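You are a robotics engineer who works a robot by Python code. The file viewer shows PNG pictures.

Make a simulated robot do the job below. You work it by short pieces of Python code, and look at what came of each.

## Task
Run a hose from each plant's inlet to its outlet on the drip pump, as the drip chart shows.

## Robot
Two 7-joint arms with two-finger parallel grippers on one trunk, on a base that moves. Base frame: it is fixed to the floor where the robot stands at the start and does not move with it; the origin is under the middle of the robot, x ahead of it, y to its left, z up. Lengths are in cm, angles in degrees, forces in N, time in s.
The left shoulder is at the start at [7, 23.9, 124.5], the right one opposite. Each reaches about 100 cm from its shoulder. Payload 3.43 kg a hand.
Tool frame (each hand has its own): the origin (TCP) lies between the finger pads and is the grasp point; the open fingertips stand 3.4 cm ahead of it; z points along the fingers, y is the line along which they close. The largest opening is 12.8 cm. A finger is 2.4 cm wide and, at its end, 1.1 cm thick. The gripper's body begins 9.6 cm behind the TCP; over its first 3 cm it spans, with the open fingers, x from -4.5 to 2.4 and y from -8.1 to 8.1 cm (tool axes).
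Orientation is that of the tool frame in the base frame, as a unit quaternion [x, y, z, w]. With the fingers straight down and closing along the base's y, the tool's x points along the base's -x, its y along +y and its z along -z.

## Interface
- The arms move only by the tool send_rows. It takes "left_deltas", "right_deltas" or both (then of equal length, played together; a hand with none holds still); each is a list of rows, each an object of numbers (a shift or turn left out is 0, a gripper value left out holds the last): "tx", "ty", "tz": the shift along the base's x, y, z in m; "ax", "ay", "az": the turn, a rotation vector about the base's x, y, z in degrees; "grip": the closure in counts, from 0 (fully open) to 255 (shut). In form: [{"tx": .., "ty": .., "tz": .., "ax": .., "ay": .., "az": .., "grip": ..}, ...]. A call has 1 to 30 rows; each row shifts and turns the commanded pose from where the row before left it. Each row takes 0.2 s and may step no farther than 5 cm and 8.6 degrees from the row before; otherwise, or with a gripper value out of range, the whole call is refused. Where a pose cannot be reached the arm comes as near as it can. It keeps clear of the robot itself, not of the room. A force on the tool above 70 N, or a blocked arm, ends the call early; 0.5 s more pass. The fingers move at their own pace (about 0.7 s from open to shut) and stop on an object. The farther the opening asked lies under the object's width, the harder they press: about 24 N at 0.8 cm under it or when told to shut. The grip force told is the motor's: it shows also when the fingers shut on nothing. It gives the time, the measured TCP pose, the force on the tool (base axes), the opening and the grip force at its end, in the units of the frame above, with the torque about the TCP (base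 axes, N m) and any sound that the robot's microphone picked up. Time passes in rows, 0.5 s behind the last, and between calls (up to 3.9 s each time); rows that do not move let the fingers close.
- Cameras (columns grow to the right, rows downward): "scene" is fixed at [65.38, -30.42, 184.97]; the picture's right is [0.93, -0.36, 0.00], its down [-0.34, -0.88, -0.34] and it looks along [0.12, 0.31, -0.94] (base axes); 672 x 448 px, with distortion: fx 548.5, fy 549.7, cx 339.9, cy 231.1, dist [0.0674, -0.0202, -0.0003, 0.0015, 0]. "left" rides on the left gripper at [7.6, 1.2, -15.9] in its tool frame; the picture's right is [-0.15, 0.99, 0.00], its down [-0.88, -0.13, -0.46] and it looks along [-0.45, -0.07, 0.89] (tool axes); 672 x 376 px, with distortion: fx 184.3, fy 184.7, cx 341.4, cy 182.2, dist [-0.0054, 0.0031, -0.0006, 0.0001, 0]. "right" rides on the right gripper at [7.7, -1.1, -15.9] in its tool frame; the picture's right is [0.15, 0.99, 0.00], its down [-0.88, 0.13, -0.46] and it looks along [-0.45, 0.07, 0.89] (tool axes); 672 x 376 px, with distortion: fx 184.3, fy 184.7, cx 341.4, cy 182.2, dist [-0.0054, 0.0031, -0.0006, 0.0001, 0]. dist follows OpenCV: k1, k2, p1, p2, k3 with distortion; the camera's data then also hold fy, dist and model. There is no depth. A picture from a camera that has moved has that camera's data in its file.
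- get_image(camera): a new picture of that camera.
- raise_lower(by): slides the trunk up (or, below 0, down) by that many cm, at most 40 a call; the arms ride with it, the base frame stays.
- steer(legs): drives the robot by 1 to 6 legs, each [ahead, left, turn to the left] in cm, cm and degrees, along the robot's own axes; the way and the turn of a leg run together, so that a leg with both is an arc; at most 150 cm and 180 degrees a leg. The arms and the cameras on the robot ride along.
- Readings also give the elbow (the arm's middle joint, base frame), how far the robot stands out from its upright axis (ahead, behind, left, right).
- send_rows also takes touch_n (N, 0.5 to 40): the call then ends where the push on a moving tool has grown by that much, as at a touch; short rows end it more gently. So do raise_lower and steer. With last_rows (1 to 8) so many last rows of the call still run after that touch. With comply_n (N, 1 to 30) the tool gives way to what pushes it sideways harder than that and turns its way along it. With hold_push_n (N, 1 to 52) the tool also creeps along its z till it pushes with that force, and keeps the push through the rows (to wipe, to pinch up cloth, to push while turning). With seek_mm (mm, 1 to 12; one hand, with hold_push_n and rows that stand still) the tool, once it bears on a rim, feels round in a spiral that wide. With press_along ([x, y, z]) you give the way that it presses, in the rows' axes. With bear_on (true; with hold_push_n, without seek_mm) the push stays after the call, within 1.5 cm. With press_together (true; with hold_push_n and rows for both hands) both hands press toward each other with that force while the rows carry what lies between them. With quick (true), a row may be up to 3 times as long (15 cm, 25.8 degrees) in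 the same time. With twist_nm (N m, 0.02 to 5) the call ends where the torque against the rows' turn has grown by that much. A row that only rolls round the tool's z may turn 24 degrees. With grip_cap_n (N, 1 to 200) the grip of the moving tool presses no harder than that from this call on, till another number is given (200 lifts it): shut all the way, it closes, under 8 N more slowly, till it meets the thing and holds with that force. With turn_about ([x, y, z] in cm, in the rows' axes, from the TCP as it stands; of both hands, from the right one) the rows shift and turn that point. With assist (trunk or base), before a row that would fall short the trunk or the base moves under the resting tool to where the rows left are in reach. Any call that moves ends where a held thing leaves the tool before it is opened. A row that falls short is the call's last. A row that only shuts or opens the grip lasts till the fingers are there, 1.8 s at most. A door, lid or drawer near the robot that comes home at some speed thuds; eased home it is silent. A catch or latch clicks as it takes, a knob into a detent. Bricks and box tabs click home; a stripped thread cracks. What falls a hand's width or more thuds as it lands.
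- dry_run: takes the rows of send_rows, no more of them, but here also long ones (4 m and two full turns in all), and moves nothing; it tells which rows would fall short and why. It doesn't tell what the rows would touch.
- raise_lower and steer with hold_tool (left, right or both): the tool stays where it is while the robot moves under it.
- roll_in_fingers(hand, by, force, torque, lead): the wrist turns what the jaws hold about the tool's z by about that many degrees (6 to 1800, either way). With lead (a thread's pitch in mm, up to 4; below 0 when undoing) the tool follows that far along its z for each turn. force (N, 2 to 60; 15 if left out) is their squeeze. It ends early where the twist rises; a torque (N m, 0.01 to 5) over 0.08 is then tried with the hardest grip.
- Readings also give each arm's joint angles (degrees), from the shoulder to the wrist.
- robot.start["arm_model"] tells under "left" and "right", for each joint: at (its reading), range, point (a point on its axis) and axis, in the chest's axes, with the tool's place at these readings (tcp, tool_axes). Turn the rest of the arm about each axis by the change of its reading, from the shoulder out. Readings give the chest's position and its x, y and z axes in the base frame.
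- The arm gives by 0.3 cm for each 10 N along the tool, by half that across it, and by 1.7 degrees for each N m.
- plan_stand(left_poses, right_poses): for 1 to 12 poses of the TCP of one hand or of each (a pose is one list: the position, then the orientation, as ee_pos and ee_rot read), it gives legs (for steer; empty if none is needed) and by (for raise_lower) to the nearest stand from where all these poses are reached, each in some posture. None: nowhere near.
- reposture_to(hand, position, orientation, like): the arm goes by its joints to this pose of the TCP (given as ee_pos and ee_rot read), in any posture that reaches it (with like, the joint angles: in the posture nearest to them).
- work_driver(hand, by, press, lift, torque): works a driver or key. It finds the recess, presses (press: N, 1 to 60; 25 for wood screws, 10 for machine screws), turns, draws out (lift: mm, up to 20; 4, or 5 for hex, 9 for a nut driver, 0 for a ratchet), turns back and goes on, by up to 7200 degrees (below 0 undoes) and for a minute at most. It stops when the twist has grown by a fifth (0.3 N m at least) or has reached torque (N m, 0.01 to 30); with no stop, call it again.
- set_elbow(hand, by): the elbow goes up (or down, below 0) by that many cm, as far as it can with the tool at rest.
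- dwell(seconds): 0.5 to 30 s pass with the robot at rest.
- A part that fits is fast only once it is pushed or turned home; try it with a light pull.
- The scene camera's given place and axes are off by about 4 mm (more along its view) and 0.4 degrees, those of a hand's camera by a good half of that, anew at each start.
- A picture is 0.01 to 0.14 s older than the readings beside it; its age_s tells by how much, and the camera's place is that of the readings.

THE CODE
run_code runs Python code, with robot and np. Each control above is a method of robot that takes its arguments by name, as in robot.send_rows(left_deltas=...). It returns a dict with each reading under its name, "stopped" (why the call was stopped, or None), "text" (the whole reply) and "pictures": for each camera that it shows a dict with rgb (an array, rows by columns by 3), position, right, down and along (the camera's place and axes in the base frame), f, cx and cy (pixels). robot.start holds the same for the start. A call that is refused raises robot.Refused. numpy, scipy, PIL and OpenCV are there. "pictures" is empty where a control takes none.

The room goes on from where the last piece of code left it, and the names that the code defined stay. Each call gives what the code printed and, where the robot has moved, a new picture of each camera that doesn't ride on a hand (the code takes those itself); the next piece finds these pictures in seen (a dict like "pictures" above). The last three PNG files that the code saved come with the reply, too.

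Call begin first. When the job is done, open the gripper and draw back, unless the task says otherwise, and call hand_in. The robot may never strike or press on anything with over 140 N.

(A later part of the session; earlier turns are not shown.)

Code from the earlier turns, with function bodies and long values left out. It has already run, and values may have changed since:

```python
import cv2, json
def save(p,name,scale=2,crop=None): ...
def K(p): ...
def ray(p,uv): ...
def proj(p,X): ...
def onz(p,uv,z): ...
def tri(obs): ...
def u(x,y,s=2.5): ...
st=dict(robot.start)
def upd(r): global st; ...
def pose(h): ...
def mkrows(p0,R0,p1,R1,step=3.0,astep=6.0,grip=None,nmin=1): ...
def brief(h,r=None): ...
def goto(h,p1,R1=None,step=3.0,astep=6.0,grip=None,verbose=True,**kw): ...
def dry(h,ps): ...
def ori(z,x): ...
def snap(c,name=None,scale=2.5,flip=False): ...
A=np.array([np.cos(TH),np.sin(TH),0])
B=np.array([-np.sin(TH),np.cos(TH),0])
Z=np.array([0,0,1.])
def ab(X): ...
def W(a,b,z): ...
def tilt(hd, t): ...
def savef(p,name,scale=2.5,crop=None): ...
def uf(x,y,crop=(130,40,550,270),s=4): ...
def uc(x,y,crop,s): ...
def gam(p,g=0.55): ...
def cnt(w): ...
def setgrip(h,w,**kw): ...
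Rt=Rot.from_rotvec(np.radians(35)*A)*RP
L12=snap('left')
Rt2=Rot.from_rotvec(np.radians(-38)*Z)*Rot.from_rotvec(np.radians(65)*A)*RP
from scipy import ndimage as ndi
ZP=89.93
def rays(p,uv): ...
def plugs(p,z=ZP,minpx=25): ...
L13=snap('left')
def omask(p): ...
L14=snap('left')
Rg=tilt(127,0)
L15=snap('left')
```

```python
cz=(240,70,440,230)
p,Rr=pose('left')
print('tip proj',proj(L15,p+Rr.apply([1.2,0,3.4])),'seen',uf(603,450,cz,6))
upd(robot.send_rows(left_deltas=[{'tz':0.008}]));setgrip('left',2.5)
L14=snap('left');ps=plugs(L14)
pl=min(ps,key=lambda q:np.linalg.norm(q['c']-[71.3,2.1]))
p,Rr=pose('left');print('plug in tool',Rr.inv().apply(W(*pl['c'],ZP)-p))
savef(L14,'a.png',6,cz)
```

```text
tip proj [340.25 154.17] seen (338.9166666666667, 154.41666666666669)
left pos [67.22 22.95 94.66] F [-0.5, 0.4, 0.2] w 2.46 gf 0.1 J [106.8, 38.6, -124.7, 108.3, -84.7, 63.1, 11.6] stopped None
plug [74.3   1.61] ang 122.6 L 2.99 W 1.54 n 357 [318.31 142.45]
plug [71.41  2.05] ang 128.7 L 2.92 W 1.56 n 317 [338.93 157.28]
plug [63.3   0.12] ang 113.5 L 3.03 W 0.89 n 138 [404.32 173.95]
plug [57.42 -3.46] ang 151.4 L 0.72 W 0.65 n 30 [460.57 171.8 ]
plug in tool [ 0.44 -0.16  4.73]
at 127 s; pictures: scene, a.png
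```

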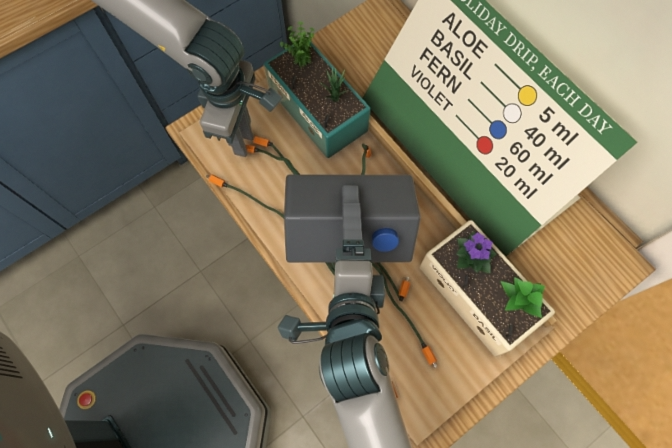

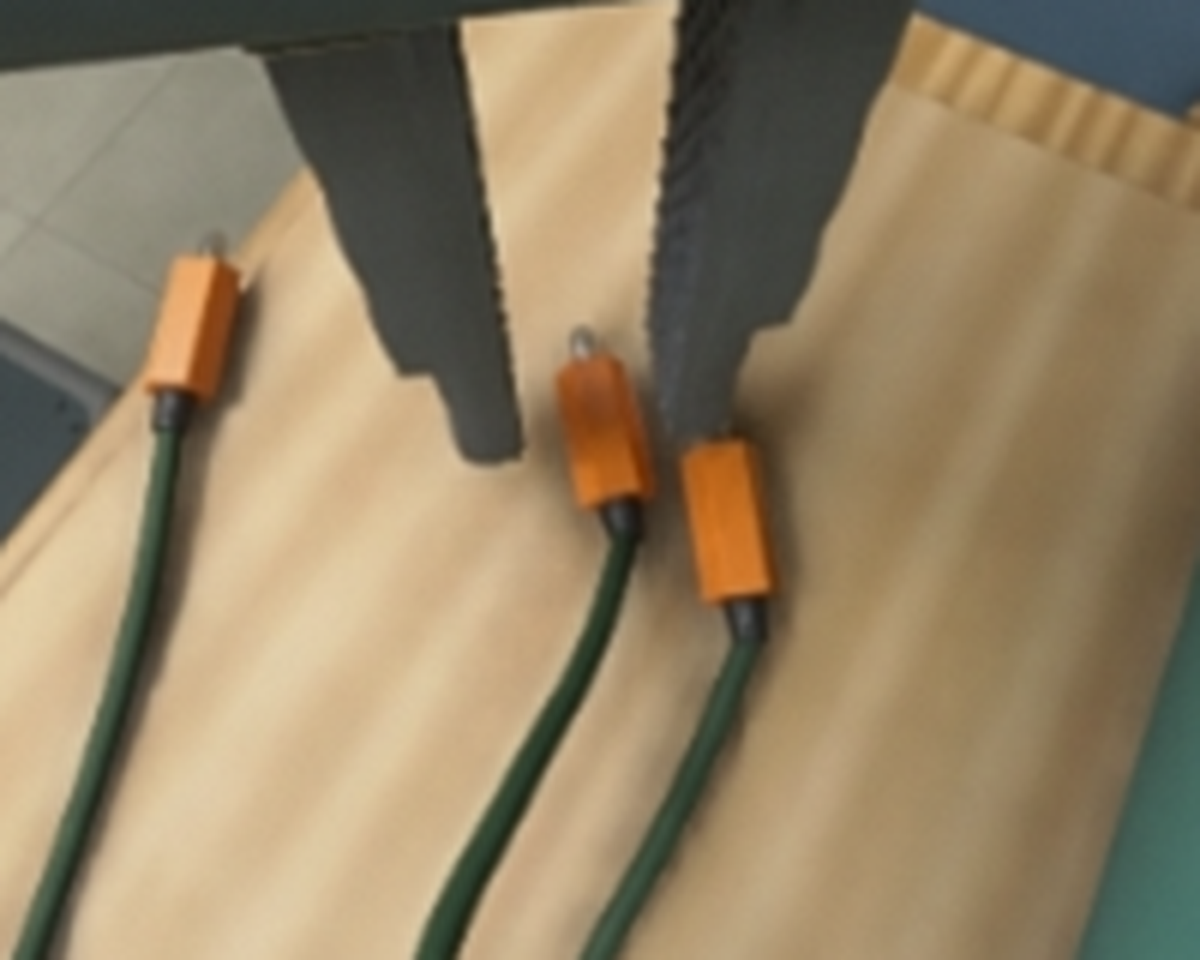

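```python
def hv(hd): return np.cos(np.radians(hd))*A+np.sin(np.radians(hd))*B
def settle(h,p1,R1,tol=0.08,n=3):
    for i in range(n):
        p,Rr=pose(h)
        if np.linalg.norm(p-p1)<tol and np.degrees((Rr*R1.inv()).magnitude())<0.4: break
        goto(h,p1,R1,step=0.5,verbose=False)
    p,Rr=pose(h);print('settled',ab(p),'err',p-p1,round(np.degrees((Rr*R1.inv()).magnitude()),2))
Rg=tilt(128,0);tg=W(*pl['c'],0)+1.45*hv(128)
settle('left',tg+94.6*Z,Rg)
r=goto('left',tg+92.0*Z,Rg,step=0.15,touch_n=3)
print(ab(pose('left')[0]))
if pose('left')[0][2]<93.1:
    upd(robot.send_rows(left_deltas=[{'tz':0.001}]));brief('left')
    setgrip('left',0)
L15=snap('left');savef(L15,'a.png',6,cz)
```

```text
settled [70.65  3.18 94.6 ] err [0.13 0.03 0.  ] 0.36
left pos [66.55 23.61 92.52] F [-0.9, 0.8, 1.1] w 2.5 gf 0.0 J [104.7, 39.7, -125.3, 108.4, -86.9, 61.8, 13.1] stopped stopped in row 17 (left hand): the force on the tool changed by as much as was asked; the commanded pose now lies on the row's line, as far along as the tool got
   err [ 0.05 -0.06  0.52] 0.27
[70.54  3.12 92.52]
left pos [66.59 23.6  92.54] F [0.5, -0.5, -0.3] w 2.52 gf 0.0 J [104.7, 39.7, -125.3, 108.4, -86.9, 61.8, 13.0] stopped None
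left pos [66.46 23.71 92.72] F [0.1, -0.1, 0.7] w 1.37 gf 24.1 J [104.7, 39.8, -125.2, 108.4, -86.8, 61.9, 12.4] stopped None
at 134 s; pictures: scene, a.png
```

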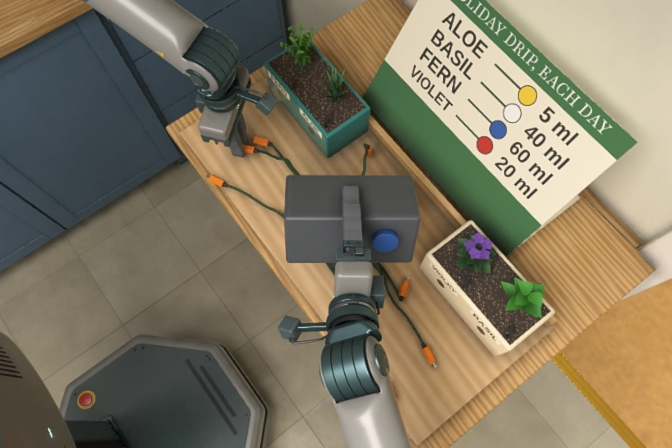

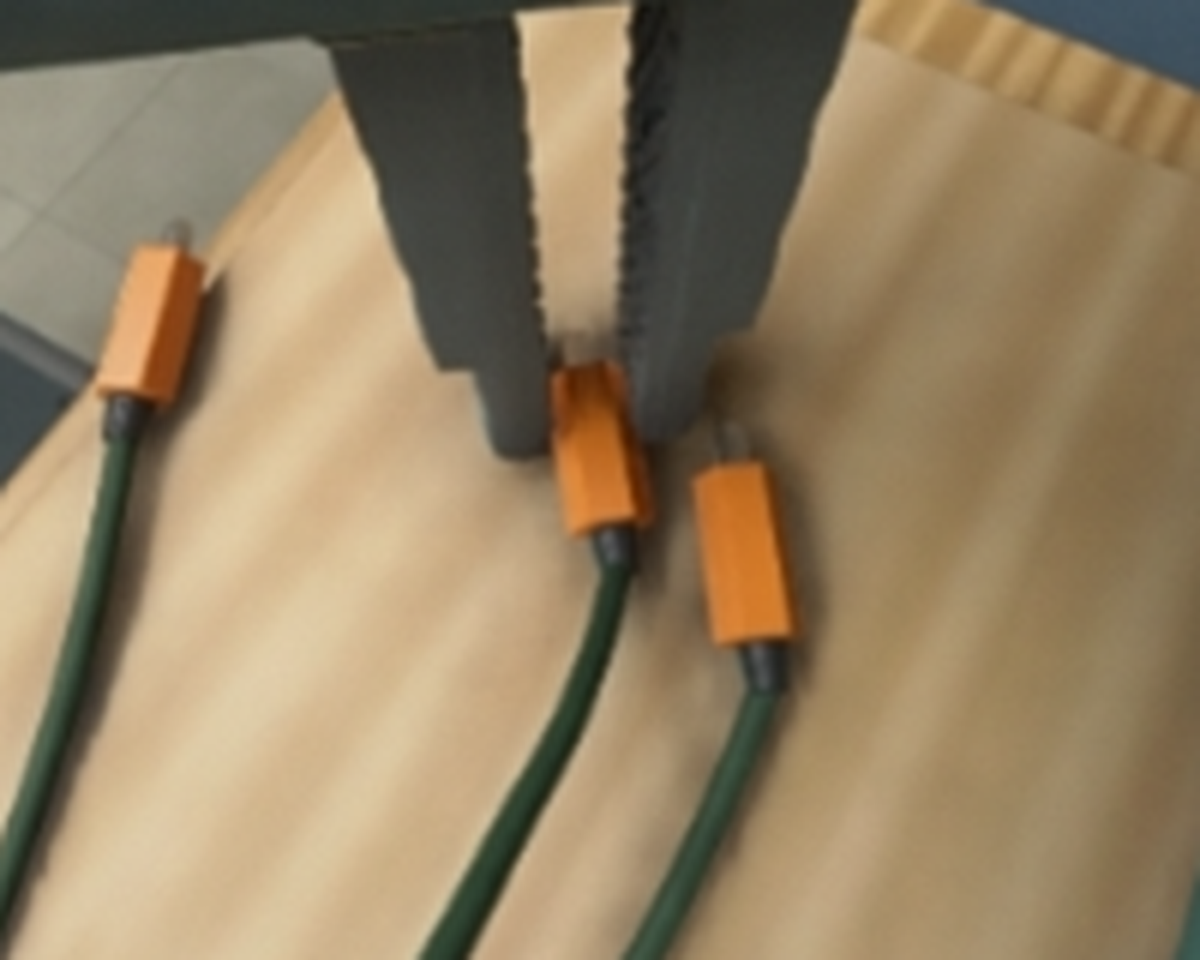

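```python
ZB=89.15;ZP=89.85
Rg=tilt(95,0)
goto('left',W(69.0,3.3,92.8),Rg,step=0.5,astep=4)
setgrip('left',2.6)
L14=snap('left');ps=plugs(L14)
pl=min(ps,key=lambda q:np.linalg.norm(q['c']-[69,2]))
goto('left',W(*pl['c'],92.7),Rg,step=0.4)
setgrip('left',0)
goto('left',W(*pl['c'],94.5),Rg,step=0.6)
Rref=snap('right')
def pull(h,dv,n,fmax):
    for i in range(n):
        r=upd(robot.send_rows(**{h+'_deltas':[{'tx':dv[0]/100,'ty':dv[1]/100,'tz':dv[2]/100},{},{}]}))
        print(ab(r[h+'_ee_pos']),'R',r['right_force'],r['right_ft_torque'],r['right_width'],'L',r['left_force'],r['left_width'],r['stopped'])
        if np.linalg.norm(r[h+'_force'])>fmax or r['stopped']: break
pull('left',0.4*B,20,8)
L15=snap('left');savef(L15,'a.png',2.5)
R15=snap('right','right.png')
```

```text
left pos [64.98 23.33 92.85] F [0.0, 0.0, 0.0] w 1.37 gf 23.7 J [104.7, 40.6, -125.2, 111.4, -88.6, 62.4, -17.4] stopped None
   err [-0.04  0.    0.05] 0.37
left pos [64.89 23.44 92.82] F [-0.2, -0.8, 0.0] w 2.55 gf 0.1 J [104.8, 41.0, -125.1, 111.8, -88.9, 62.2, -17.3] stopped None
plug [62.48 -0.27] ang 114.5 L 2.93 W 0.30 n 59 [403.61 129.32]
plug [63.19  0.44] ang 118.2 L 2.95 W 0.68 n 181 [395.85 136.88]
plug [74.36  1.77] ang 123.8 L 2.93 W 1.63 n 405 [289.62 155.09]
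plug [69.33  2.3 ] ang 118.0 L 3.01 W 1.50 n 376 [336.96 157.35]
left pos [65.74 22.47 92.73] F [-0.1, -0.1, 0.5] w 2.59 gf 0.2 J [104.2, 39.2, -124.5, 110.3, -88.0, 62.6, -17.1] stopped None
   err [ 0.11 -0.    0.03] 0.45
left pos [65.78 22.44 92.73] F [0.5, 0.9, 0.6] w 1.35 gf 23.8 J [104.2, 39.1, -124.5, 110.2, -87.8, 62.7, -17.3] stopped None
left pos [65.5  22.47 94.43] F [0.6, 0.1, -0.4] w 1.35 gf 24.0 J [105.8, 40.2, -123.8, 111.8, -87.5, 63.6, -17.3] stopped None
   err [-0.13 -0.   -0.07] 0.4
[69.38  2.69 94.32] R [-0.4, 0.8, -19.0] [-0.42, 0.22, 0.02] 10.22 L [-0.9, -0.2, -0.5] 1.35 None
[69.32  3.01 94.4 ] R [-0.8, -0.1, -19.1] [-0.42, 0.23, 0.01] 10.22 L [1.3, 0.0, 0.9] 1.35 None
[69.35  3.45 94.38] R [-0.2, 0.0, -18.8] [-0.39, 0.2, 0.02] 10.22 L [1.1, -0.1, 0.3] 1.35 None
[69.3   3.97 94.42] R [-0.6, 0.4, -19.4] [-0.4, 0.2, -0.02] 10.22 L [0.1, -0.3, 0.5] 1.35 None
[69.3   4.3  94.52] R [-0.1, 0.0, -18.9] [-0.37, 0.25, 0.01] 10.22 L [-0.1, 0.0, -0.4] 1.35 None
[69.21  4.56 94.34] R [-0.8, 0.3, -18.9] [-0.39, 0.18, 0.06] 10.22 L [0.3, 0.1, -0.9] 1.35 None
[69.16  5.16 94.39] R [0.1, 0.6, -18.9] [-0.39, 0.2, 0.04] 10.22 L [0.3, -0.1, 0.5] 1.35 None
[69.27  5.44 94.52] R [0.5, 0.7, -18.5] [-0.35, 0.21, -0.14] 10.22 L [-0.1, -0.1, -0.4] 1.35 None
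[69.25  5.76 94.46] R [-0.8, 1.9, -20.4] [-0.38, 0.18, -0.02] 10.22 L [0.9, -1.8, 0.8] 1.35 None
[69.3   6.16 94.42] R [-0.3, 3.6, -20.7] [-0.32, 0.19, -0.13] 10.22 L [1.0, -3.1, 0.7] 1.35 None
[69.37  6.5  94.55] R [-1.8, 6.6, -22.2] [-0.33, 0.19, -0.18] 10.22 L [3.2, -6.8, 1.2] 1.35 None
[69.36  6.9  94.49] R [-0.9, 9.0, -22.4] [-0.26, 0.22, -0.23] 10.22 L [3.4, -9.4, 3.1] 1.35 None
at 150 s; pictures: scene, a.png, right.png
```

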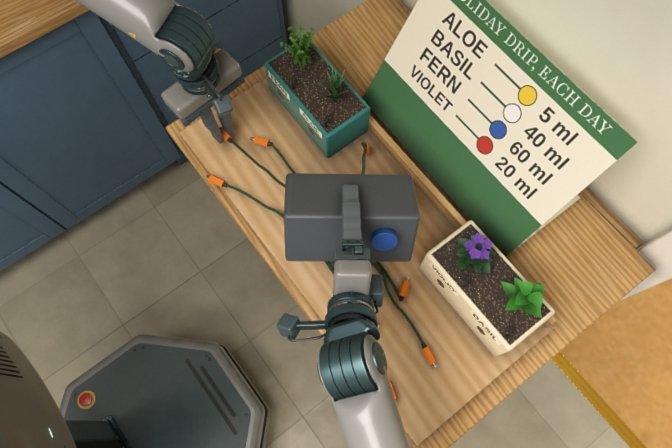

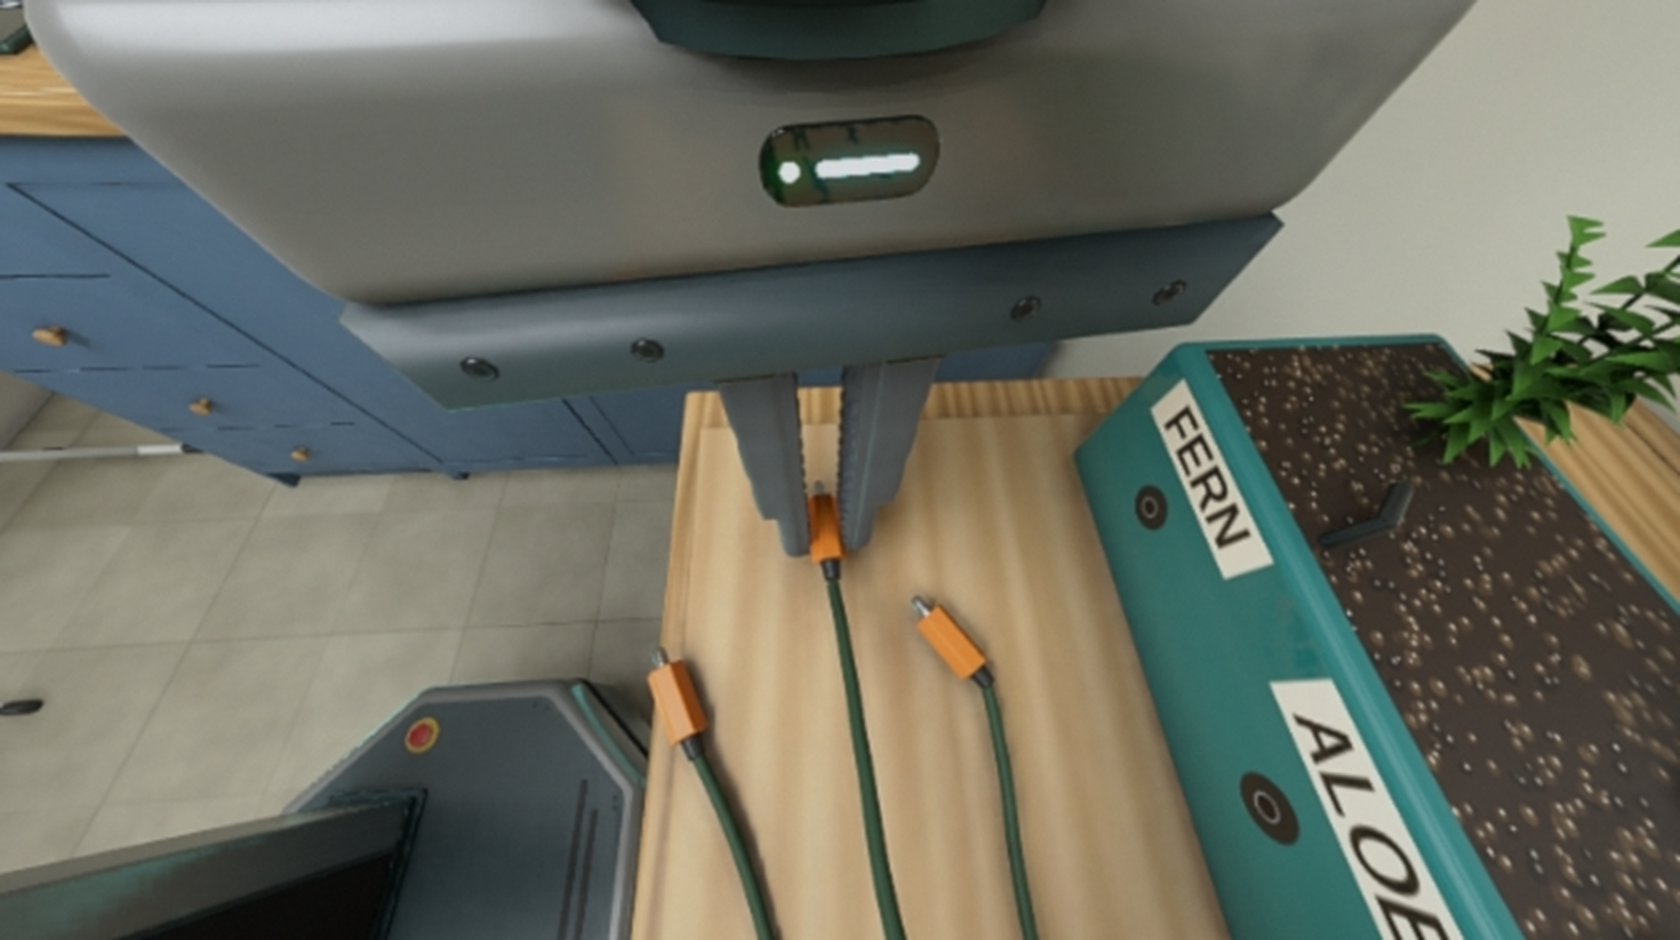

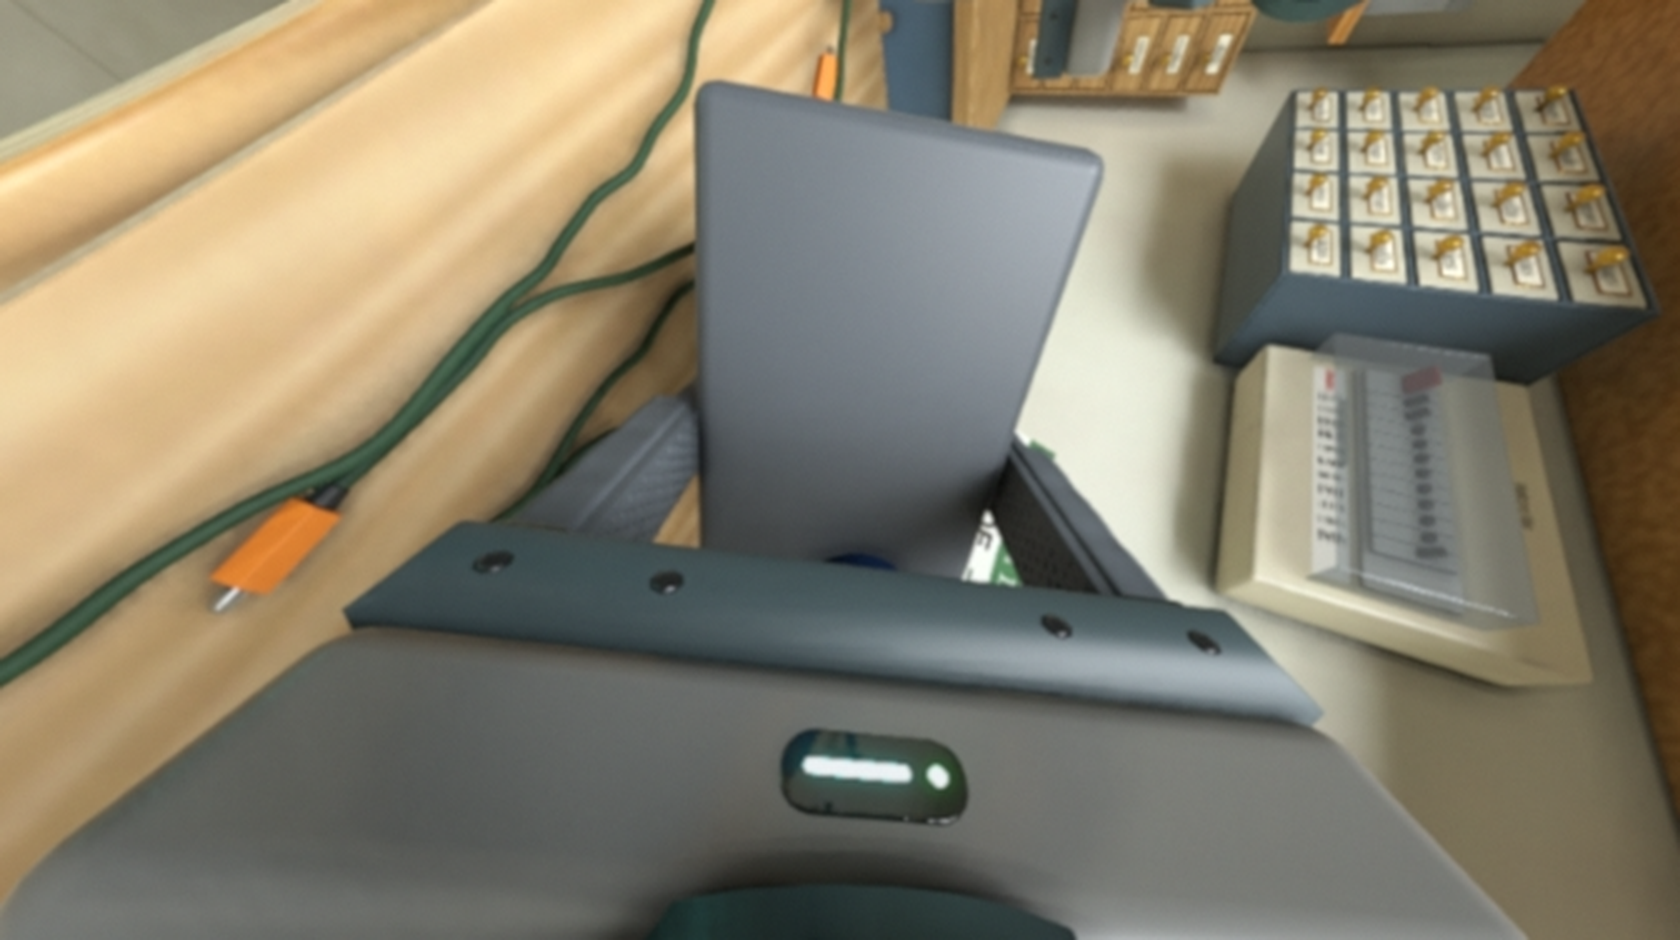

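```python
pull('left',0.25*B-0.1*A,8,14.5)
L15=snap('left');savef(L15,'a.png',6,cz)
R15=snap('right','right.png')
```

```text
[69.33  6.99 94.55] R [-3.8, 9.8, -22.1] [-0.24, 0.21, -0.11] 10.22 L [3.4, -9.9, 3.7] 1.35 None
[69.08  7.16 94.6 ] R [-1.3, 11.2, -24.5] [-0.17, 0.25, -0.32] 10.22 L [4.1, -11.2, 4.6] 1.35 None
[69.04  7.43 94.67] R [-2.6, 13.1, -23.2] [-0.16, 0.23, -0.37] 10.25 L [5.6, -13.0, 5.1] 1.35 None
at 157 s; pictures: scene, a.png, right.png
```

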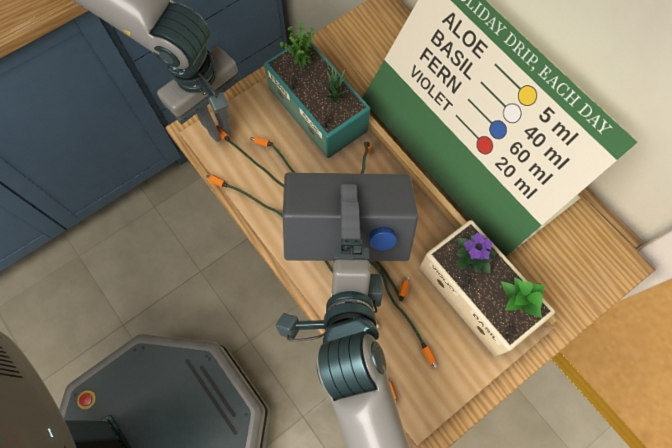

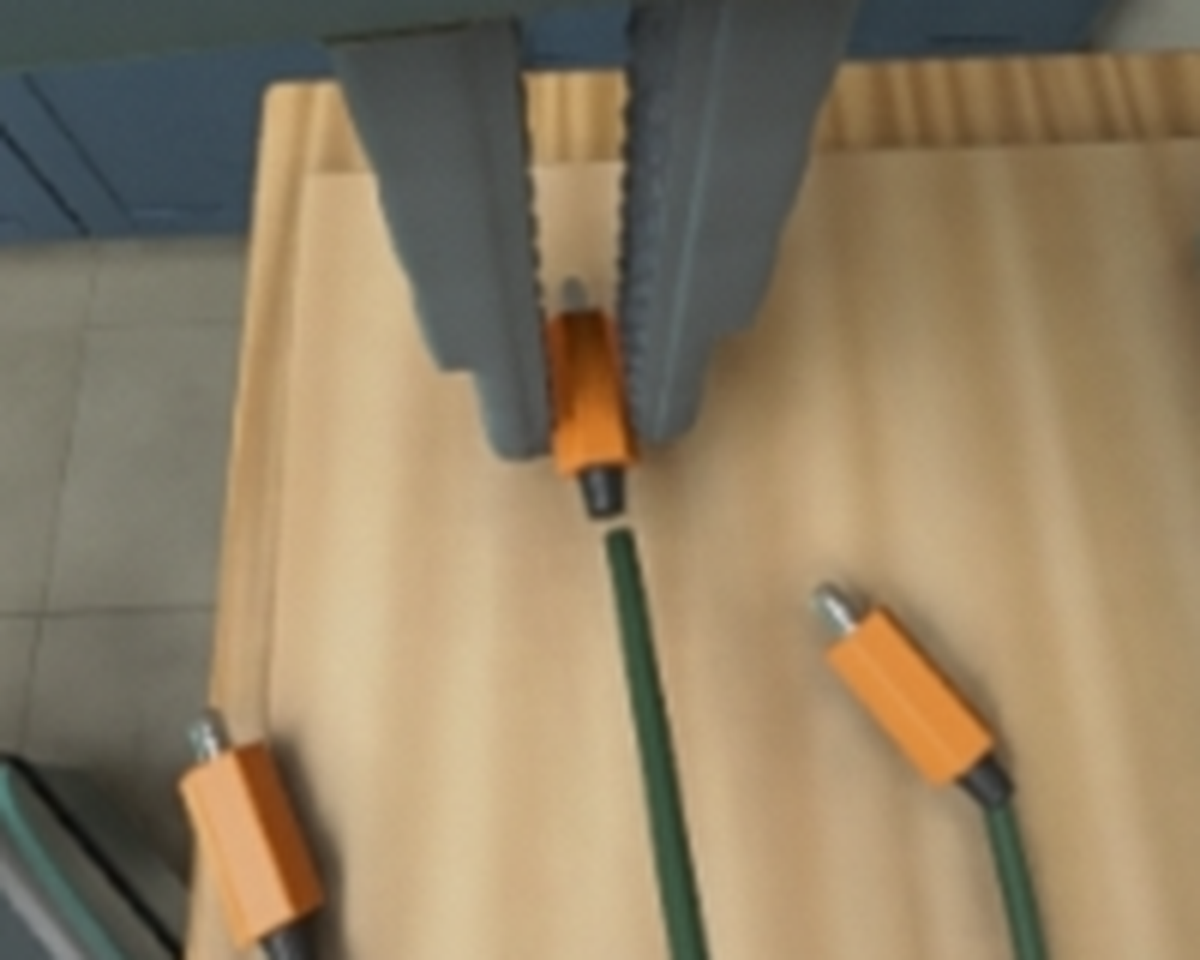

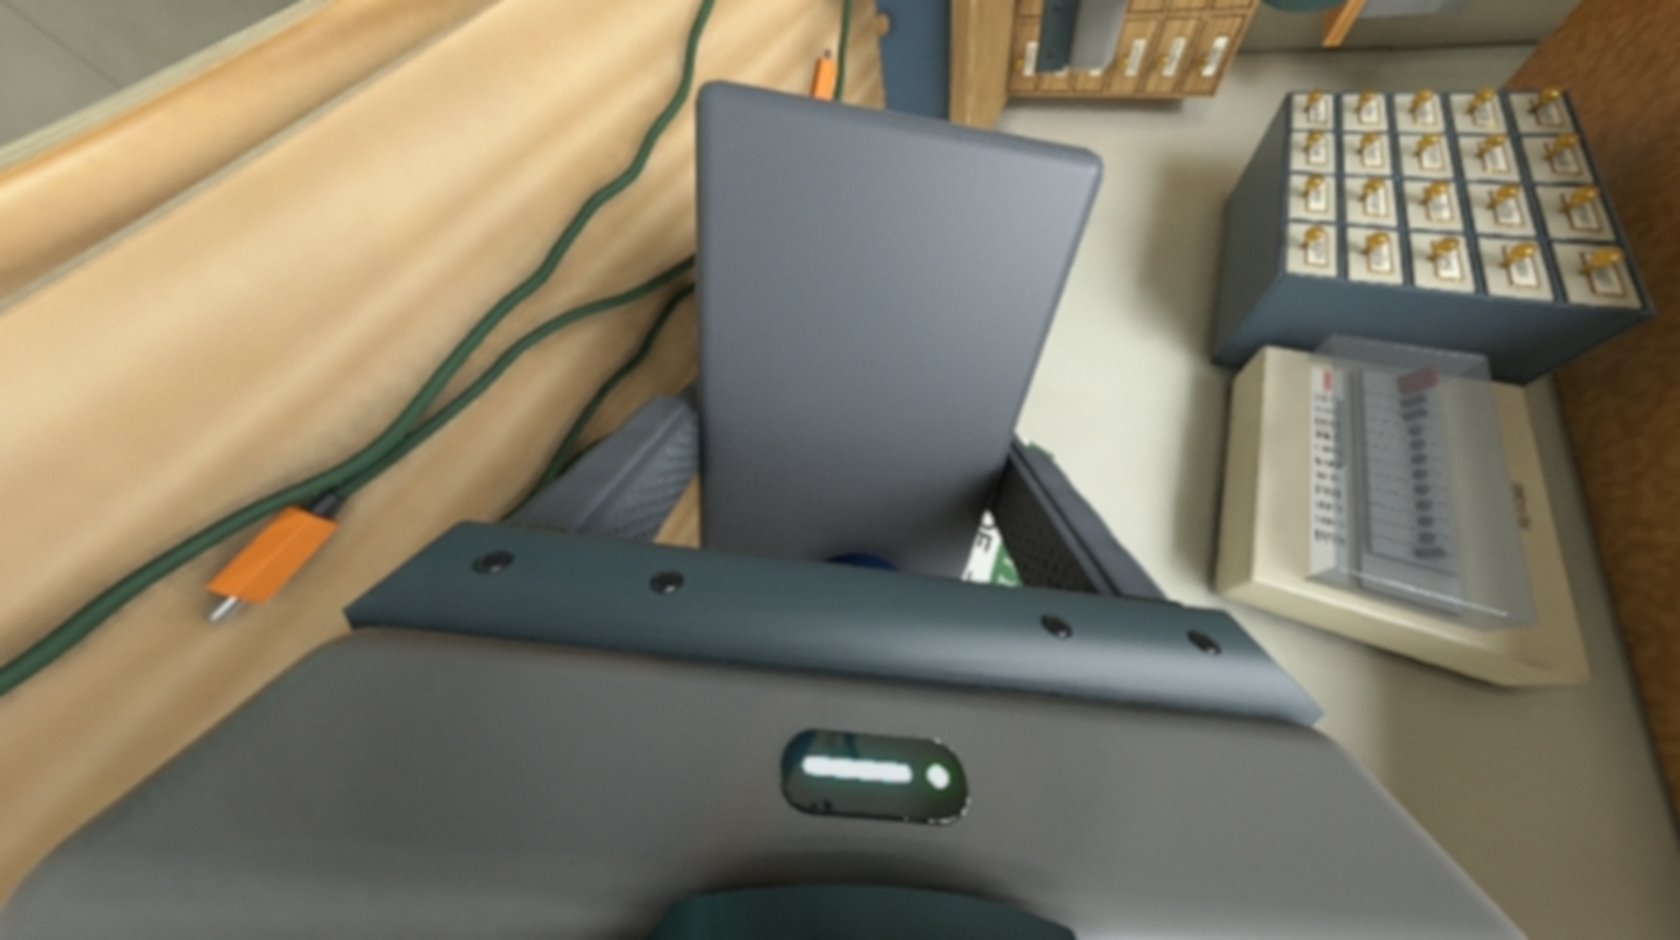

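```python
goto('left',W(69.3,4.0,94.4),Rg,step=0.7)
L15=snap('left');savef(L15,'a.png',6,cz)
R15=snap('right','right.png')
```

```text
left pos [64.89 24.43 94.33] F [0.6, -0.5, 0.0] w 1.35 gf 24.0 J [106.2, 41.9, -124.6, 111.6, -87.5, 64.7, -18.9] stopped None
   err [-0.21  0.34 -0.07] 1.03
at 163 s; pictures: scene, a.png, right.png
```

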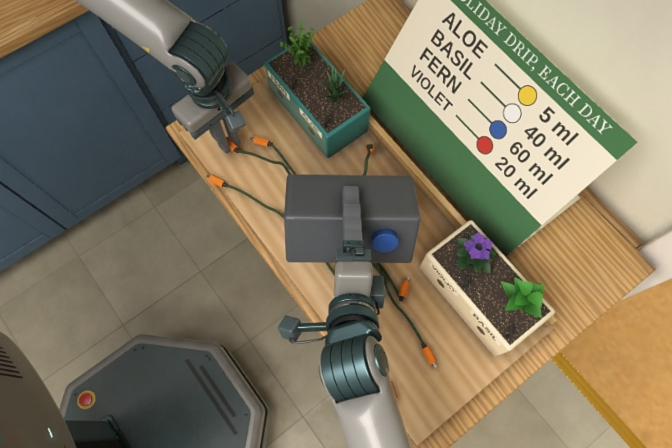

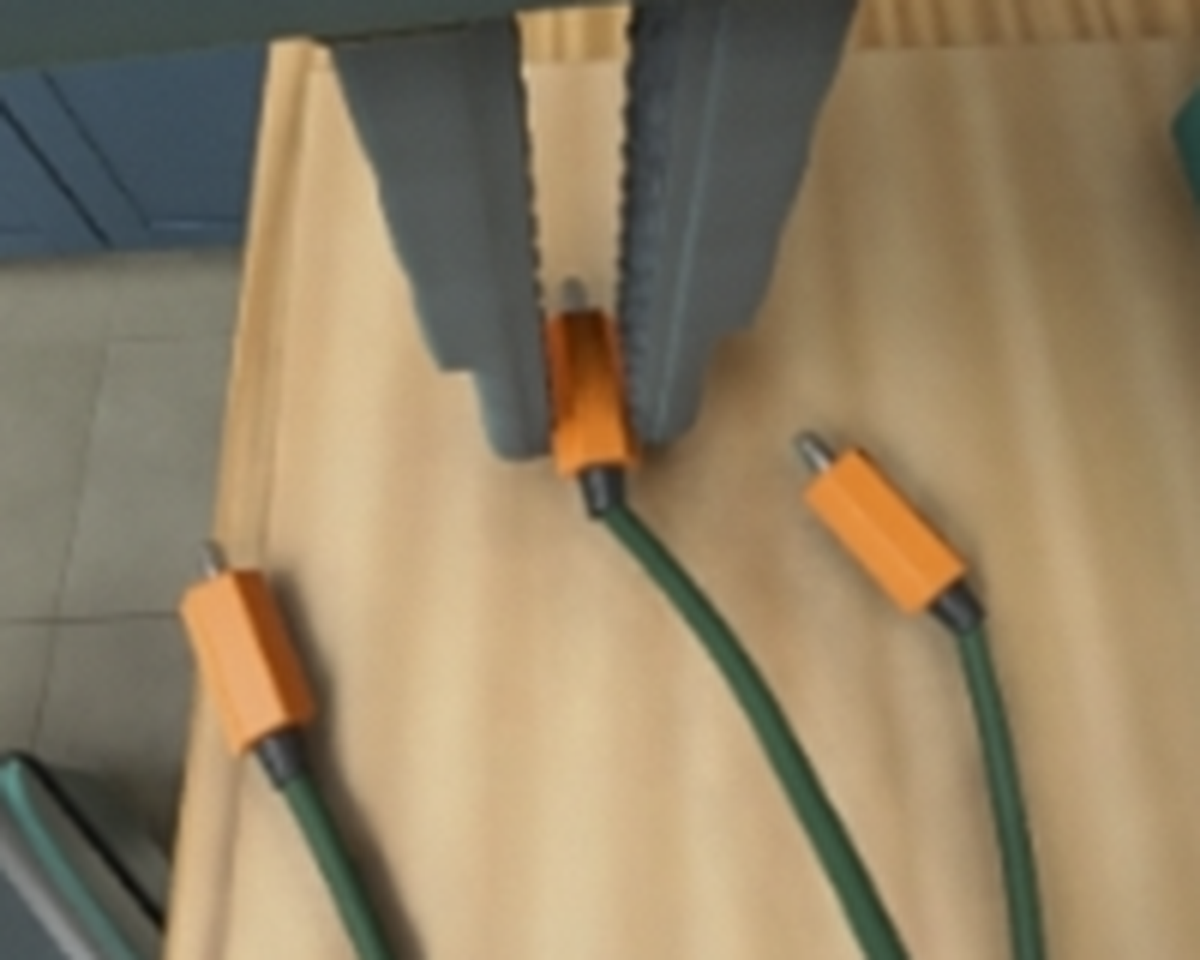

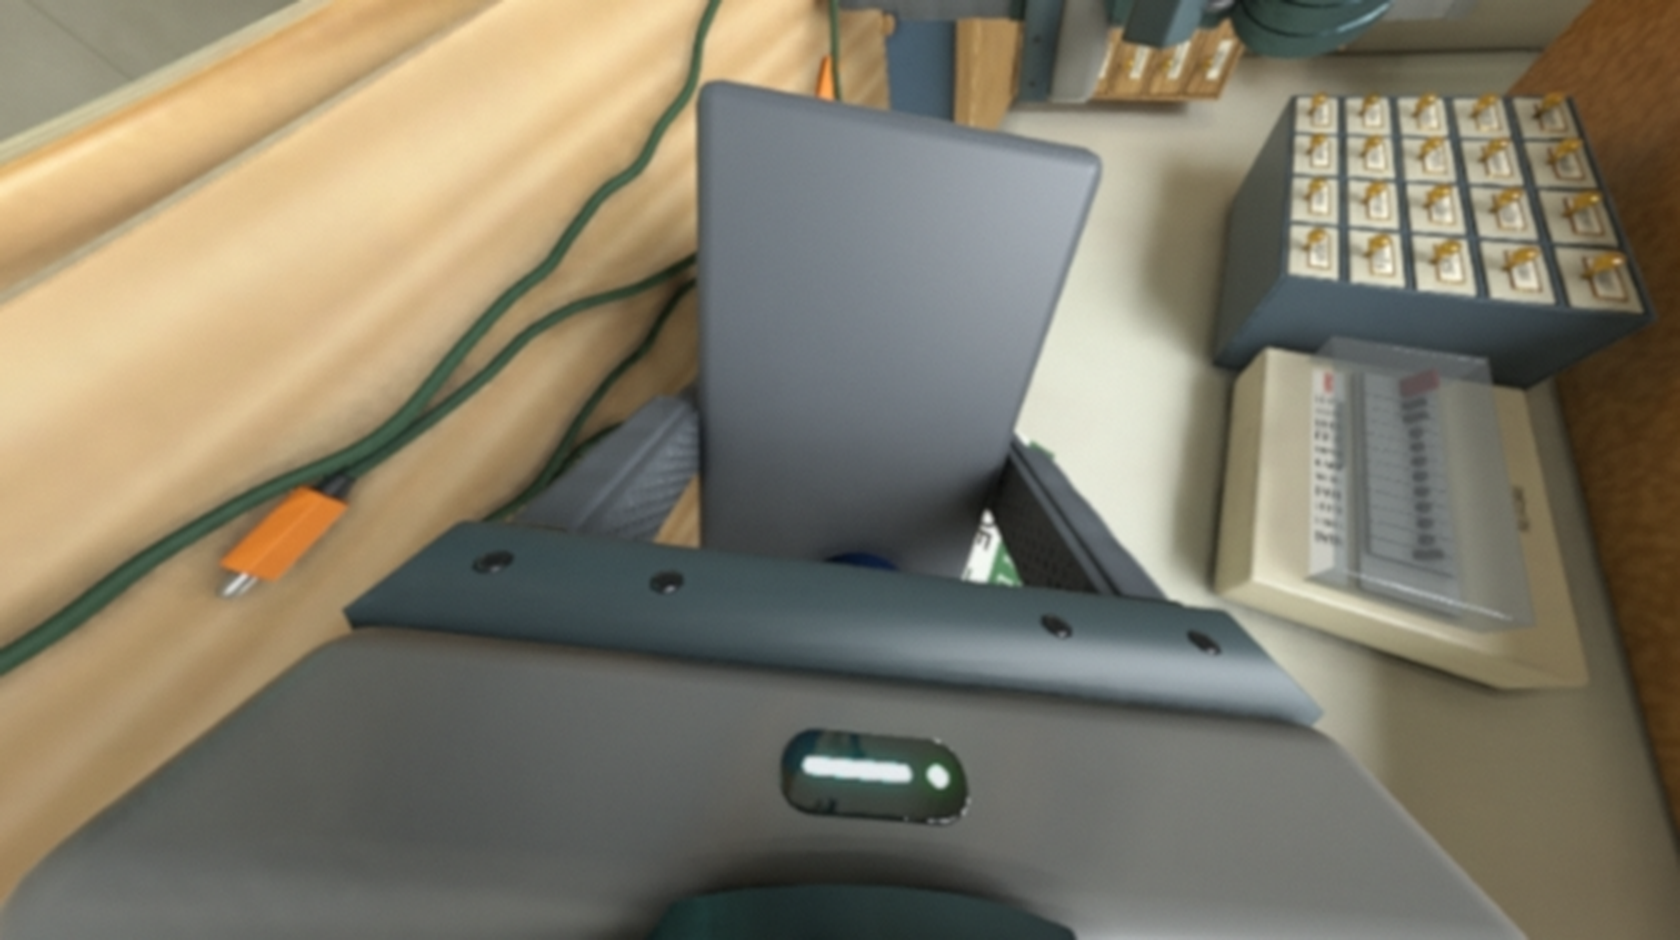

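```python
goto('left',W(69.0,3.5,92.8),Rg,step=0.5)
setgrip('left',2.6)
goto('left',W(69.0,3.5,101),Rg,step=2)
way=[(W(69,3,103),tilt(170,0)),(W(70,2,103),tilt(255,10)),(W(70,0,101),tilt(258,45)),(W(70,-4,99),tilt(258,66))]
r=dry('left',way)
if 'every row' in r['text']:
    for p_,R_ in way[:3]: goto('left',p_,R_)
    setgrip('left',9)
    goto('left',*way[3],step=1,astep=3,touch_n=4)
L16=snap('left');savef(L16,'a.png',4,(130,40,550,270));savef(gam(L16),'b.png',10,(250,130,400,230))
```

```text
left pos [65.16 23.6  92.74] F [-0.1, -0.4, 0.2] w 1.35 gf 24.6 J [104.4, 41.0, -124.4, 111.2, -88.7, 63.3, -17.9] stopped None
   err [ 0.2   0.08 -0.06] 0.47
left pos [65.21 23.58 92.69] F [0.4, 0.4, 0.3] w 2.65 gf 0.1 J [104.2, 40.9, -124.4, 111.1, -88.6, 63.3, -18.1] stopped None
left pos [ 64.89  23.46 100.94] F [-0.1, 0.5, -0.2] w 2.65 gf 0.0 J [112.8, 42.7, -122.2, 113.4, -80.8, 68.8, -20.3] stopped None
   err [-0.07 -0.06 -0.06] 0.02
every row is in reach
left pos [ 64.97  23.08 102.92] F [-0.4, -0.3, -0.9] w 2.65 gf 0.0 J [117.9, 40.5, -126.3, 113.3, -76.8, 66.7, 53.9] stopped None
   err [-0.14  0.04 -0.08] 0.28
left pos [ 66.31  22.39 103.1 ] F [1.0, 0.6, 0.1] w 2.65 gf 0.0 J [115.8, 43.2, -124.5, 108.6, -68.6, 62.9, 129.7] stopped None
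   err [-0.05  0.01  0.1 ] 0.42
left pos [ 67.    20.33 101.12] F [0.7, -0.3, 0.2] w 2.65 gf 0.1 J [96.2, 54.4, -110.2, 99.7, -43.3, 56.0, 102.2] stopped None
   err [ 0.06 -0.14  0.12] 0.43
left pos [ 66.97  20.31 101.1 ] F [-0.7, -0.7, 0.3] w 9.01 gf 0.0 J [96.2, 54.3, -110.2, 99.6, -43.2, 56.1, 102.2] stopped None
left pos [68.22 16.65 99.05] F [0.4, -0.1, 0.6] w 9.01 gf 0.0 J [79.6, 53.2, -99.7, 93.1, -25.4, 56.0, 84.3] stopped None
   err [0.11 0.01 0.05] 0.27
at 182 s; pictures: scene, a.png, b.png
```

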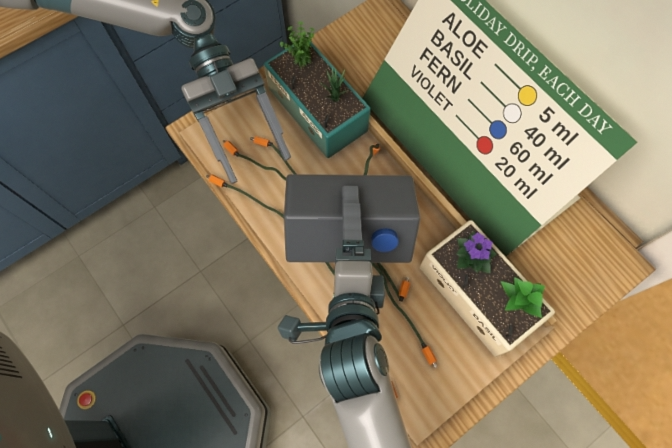

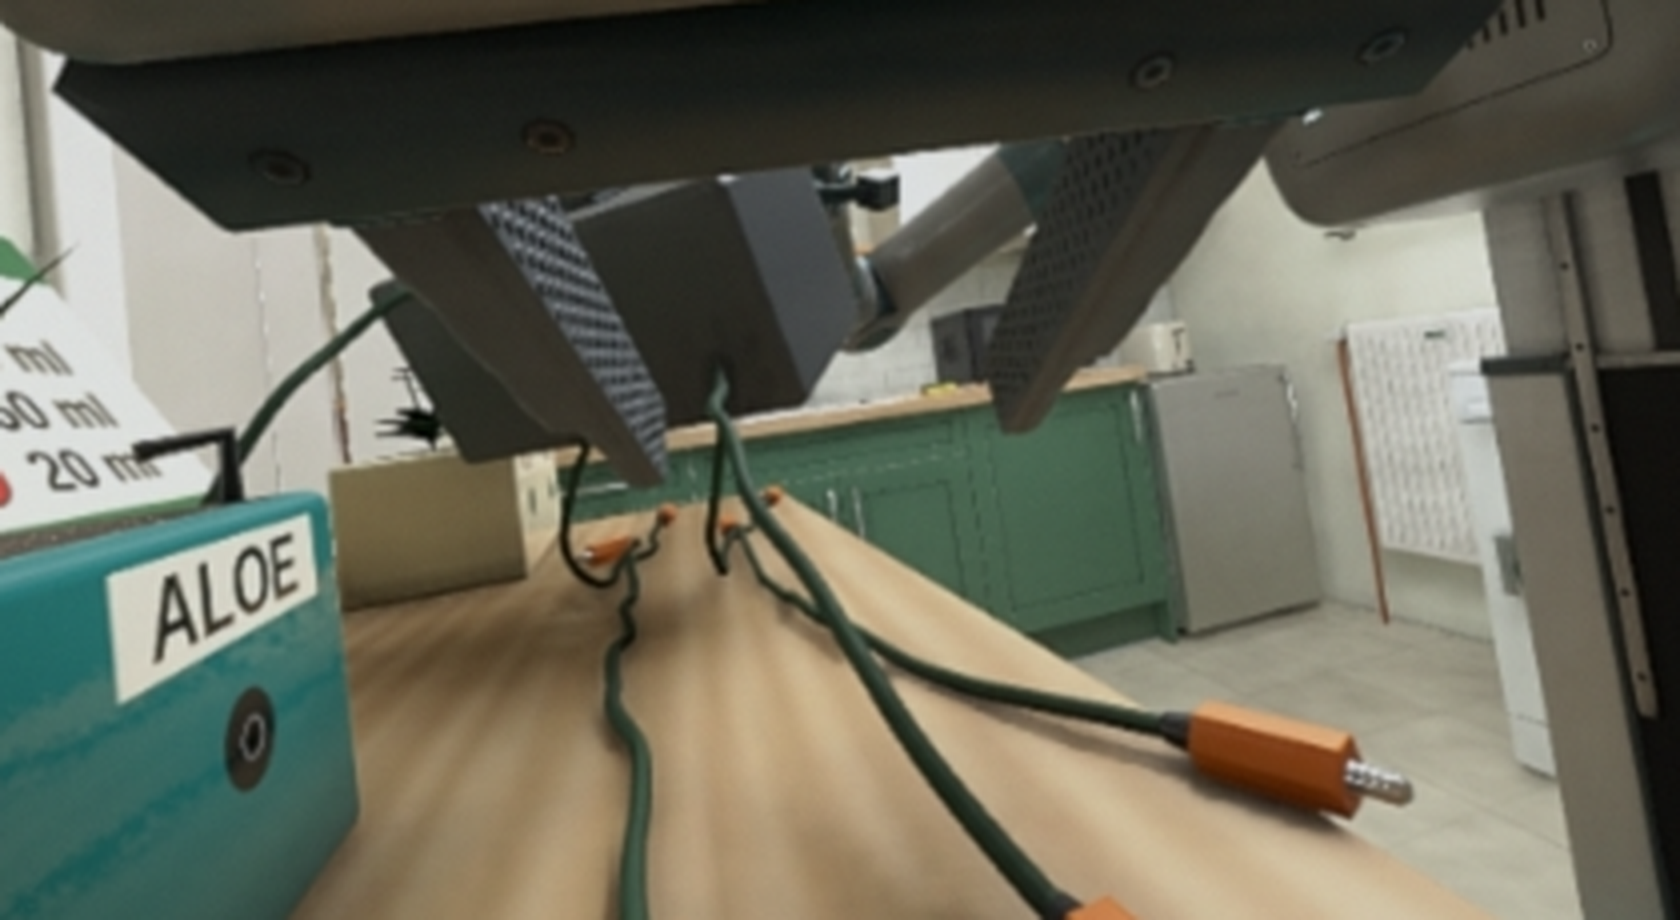

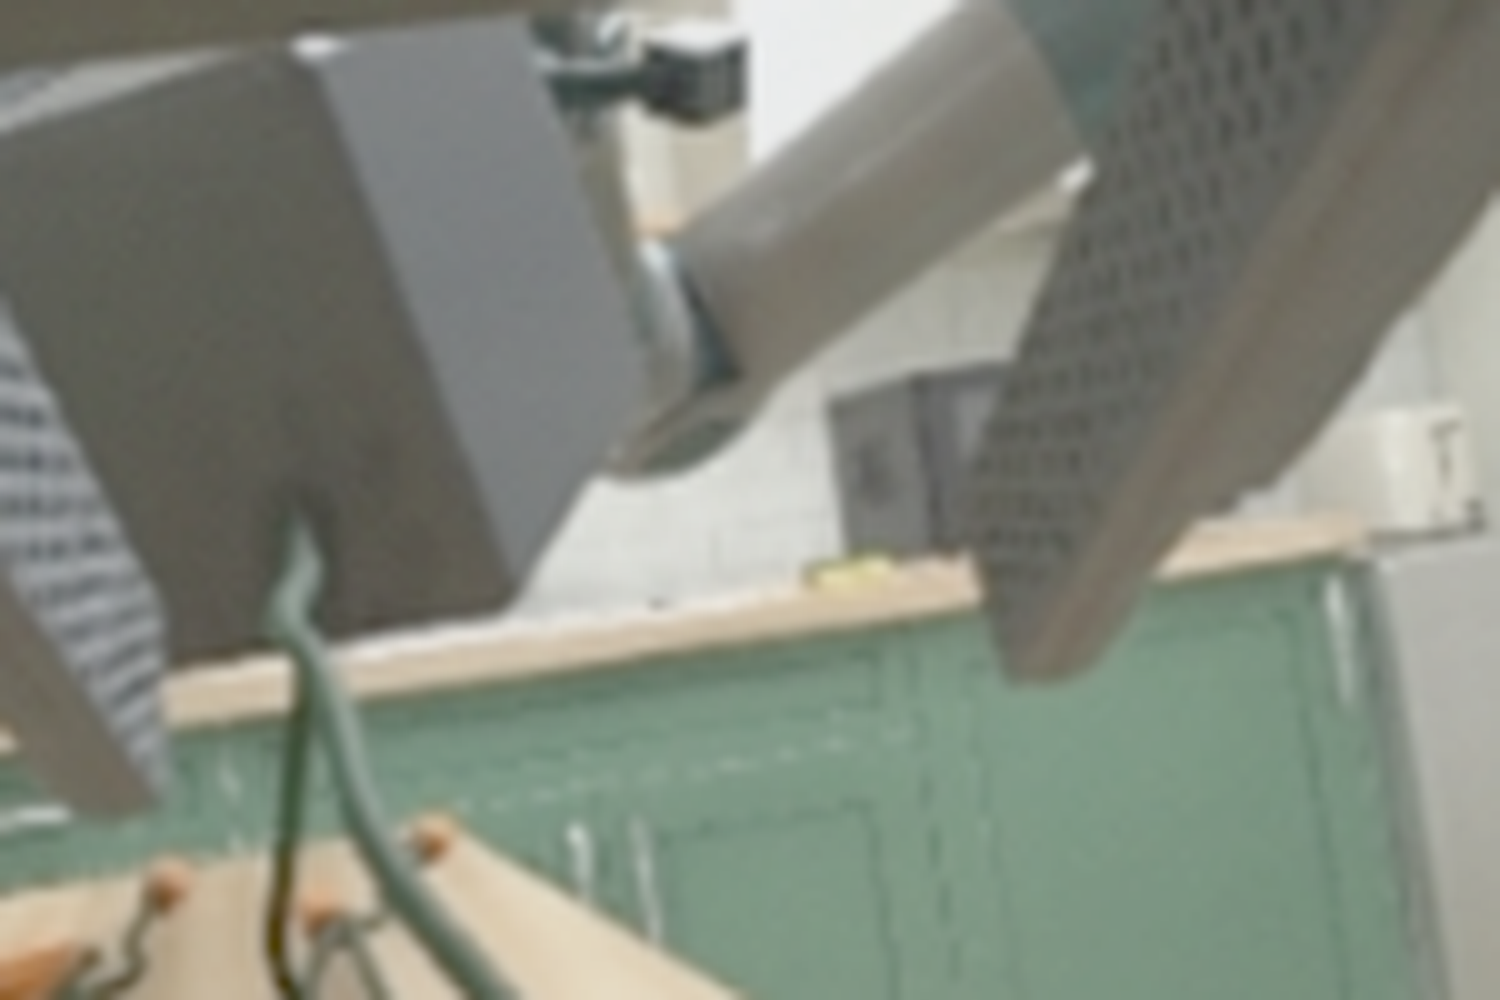

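```python
def inpump(p,uv,pr,Rr,zt_=7.9):
    o,d=ray(p,uv);o=Rr.inv().apply(o-pr);d=Rr.inv().apply(d);return o+d*(zt_-o[2])/d[2]
c12=(270,150,420,240)
for n,xy in [('cFL',(935,232)),('cFR',(1112,625)),('cBR',(280,838)),('cBL',(22,510)),('h2 in',(920,582)),('h2 out',(925,622)),('h4 in',(352,460)),('h4 mid a',(455,612)),('h4 mid b',(525,695)),('h4 out',(565,745))]:
    print(n,inpump(L12,uf(*xy,c12,10),np.array([81.98,1.81,109.6]),Rt))
pr,Rr=pose('right');c16=(250,130,400,230)
for n,xy in [('cFL',(295,50)),('cFR',(512,602)),('h2 in',(297,515))]:
    print(n,inpump(L16,uf(*xy,c16,10),pr,Rr))
goto('left',W(69,-5,100),tilt(270,72),step=1,astep=3,touch_n=4,grip=0)
L17=snap('left');savef(L17,'a.png',4,(130,40,550,270));savef(gam(L17),'b.png',8,(310,120,470,230))
```

```text
cFL [9.94 5.42 7.9 ]
cFR [10.06 -3.85  7.9 ]
cBR [-9.14 -4.5   7.9 ]
cBL [-8.11  5.58  7.9 ]
h2 in [ 7.08 -1.64  7.9 ]
h2 out [ 6.8  -2.65  7.9 ]
h4 in [-1.43  4.51  7.9 ]
h4 mid a [-1.65  0.51  7.9 ]
h4 mid b [-1.51 -2.04  7.9 ]
h4 out [-1.46 -3.67  7.9 ]
cFL [9.87 4.8  7.9 ]
cFR [ 9.99 -4.62  7.9 ]
h2 in [ 6.79 -2.39  7.9 ]
left pos [67.22 15.56 99.87] F [-0.9, 0.5, 0.6] w 12.81 gf 0.0 J [74.3, 59.0, -96.4, 103.1, -20.4, 40.7, 83.7] stopped None
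   err [-0.23  0.17 -0.13] 0.24
at 187 s; pictures: scene, a.png, b.png
```

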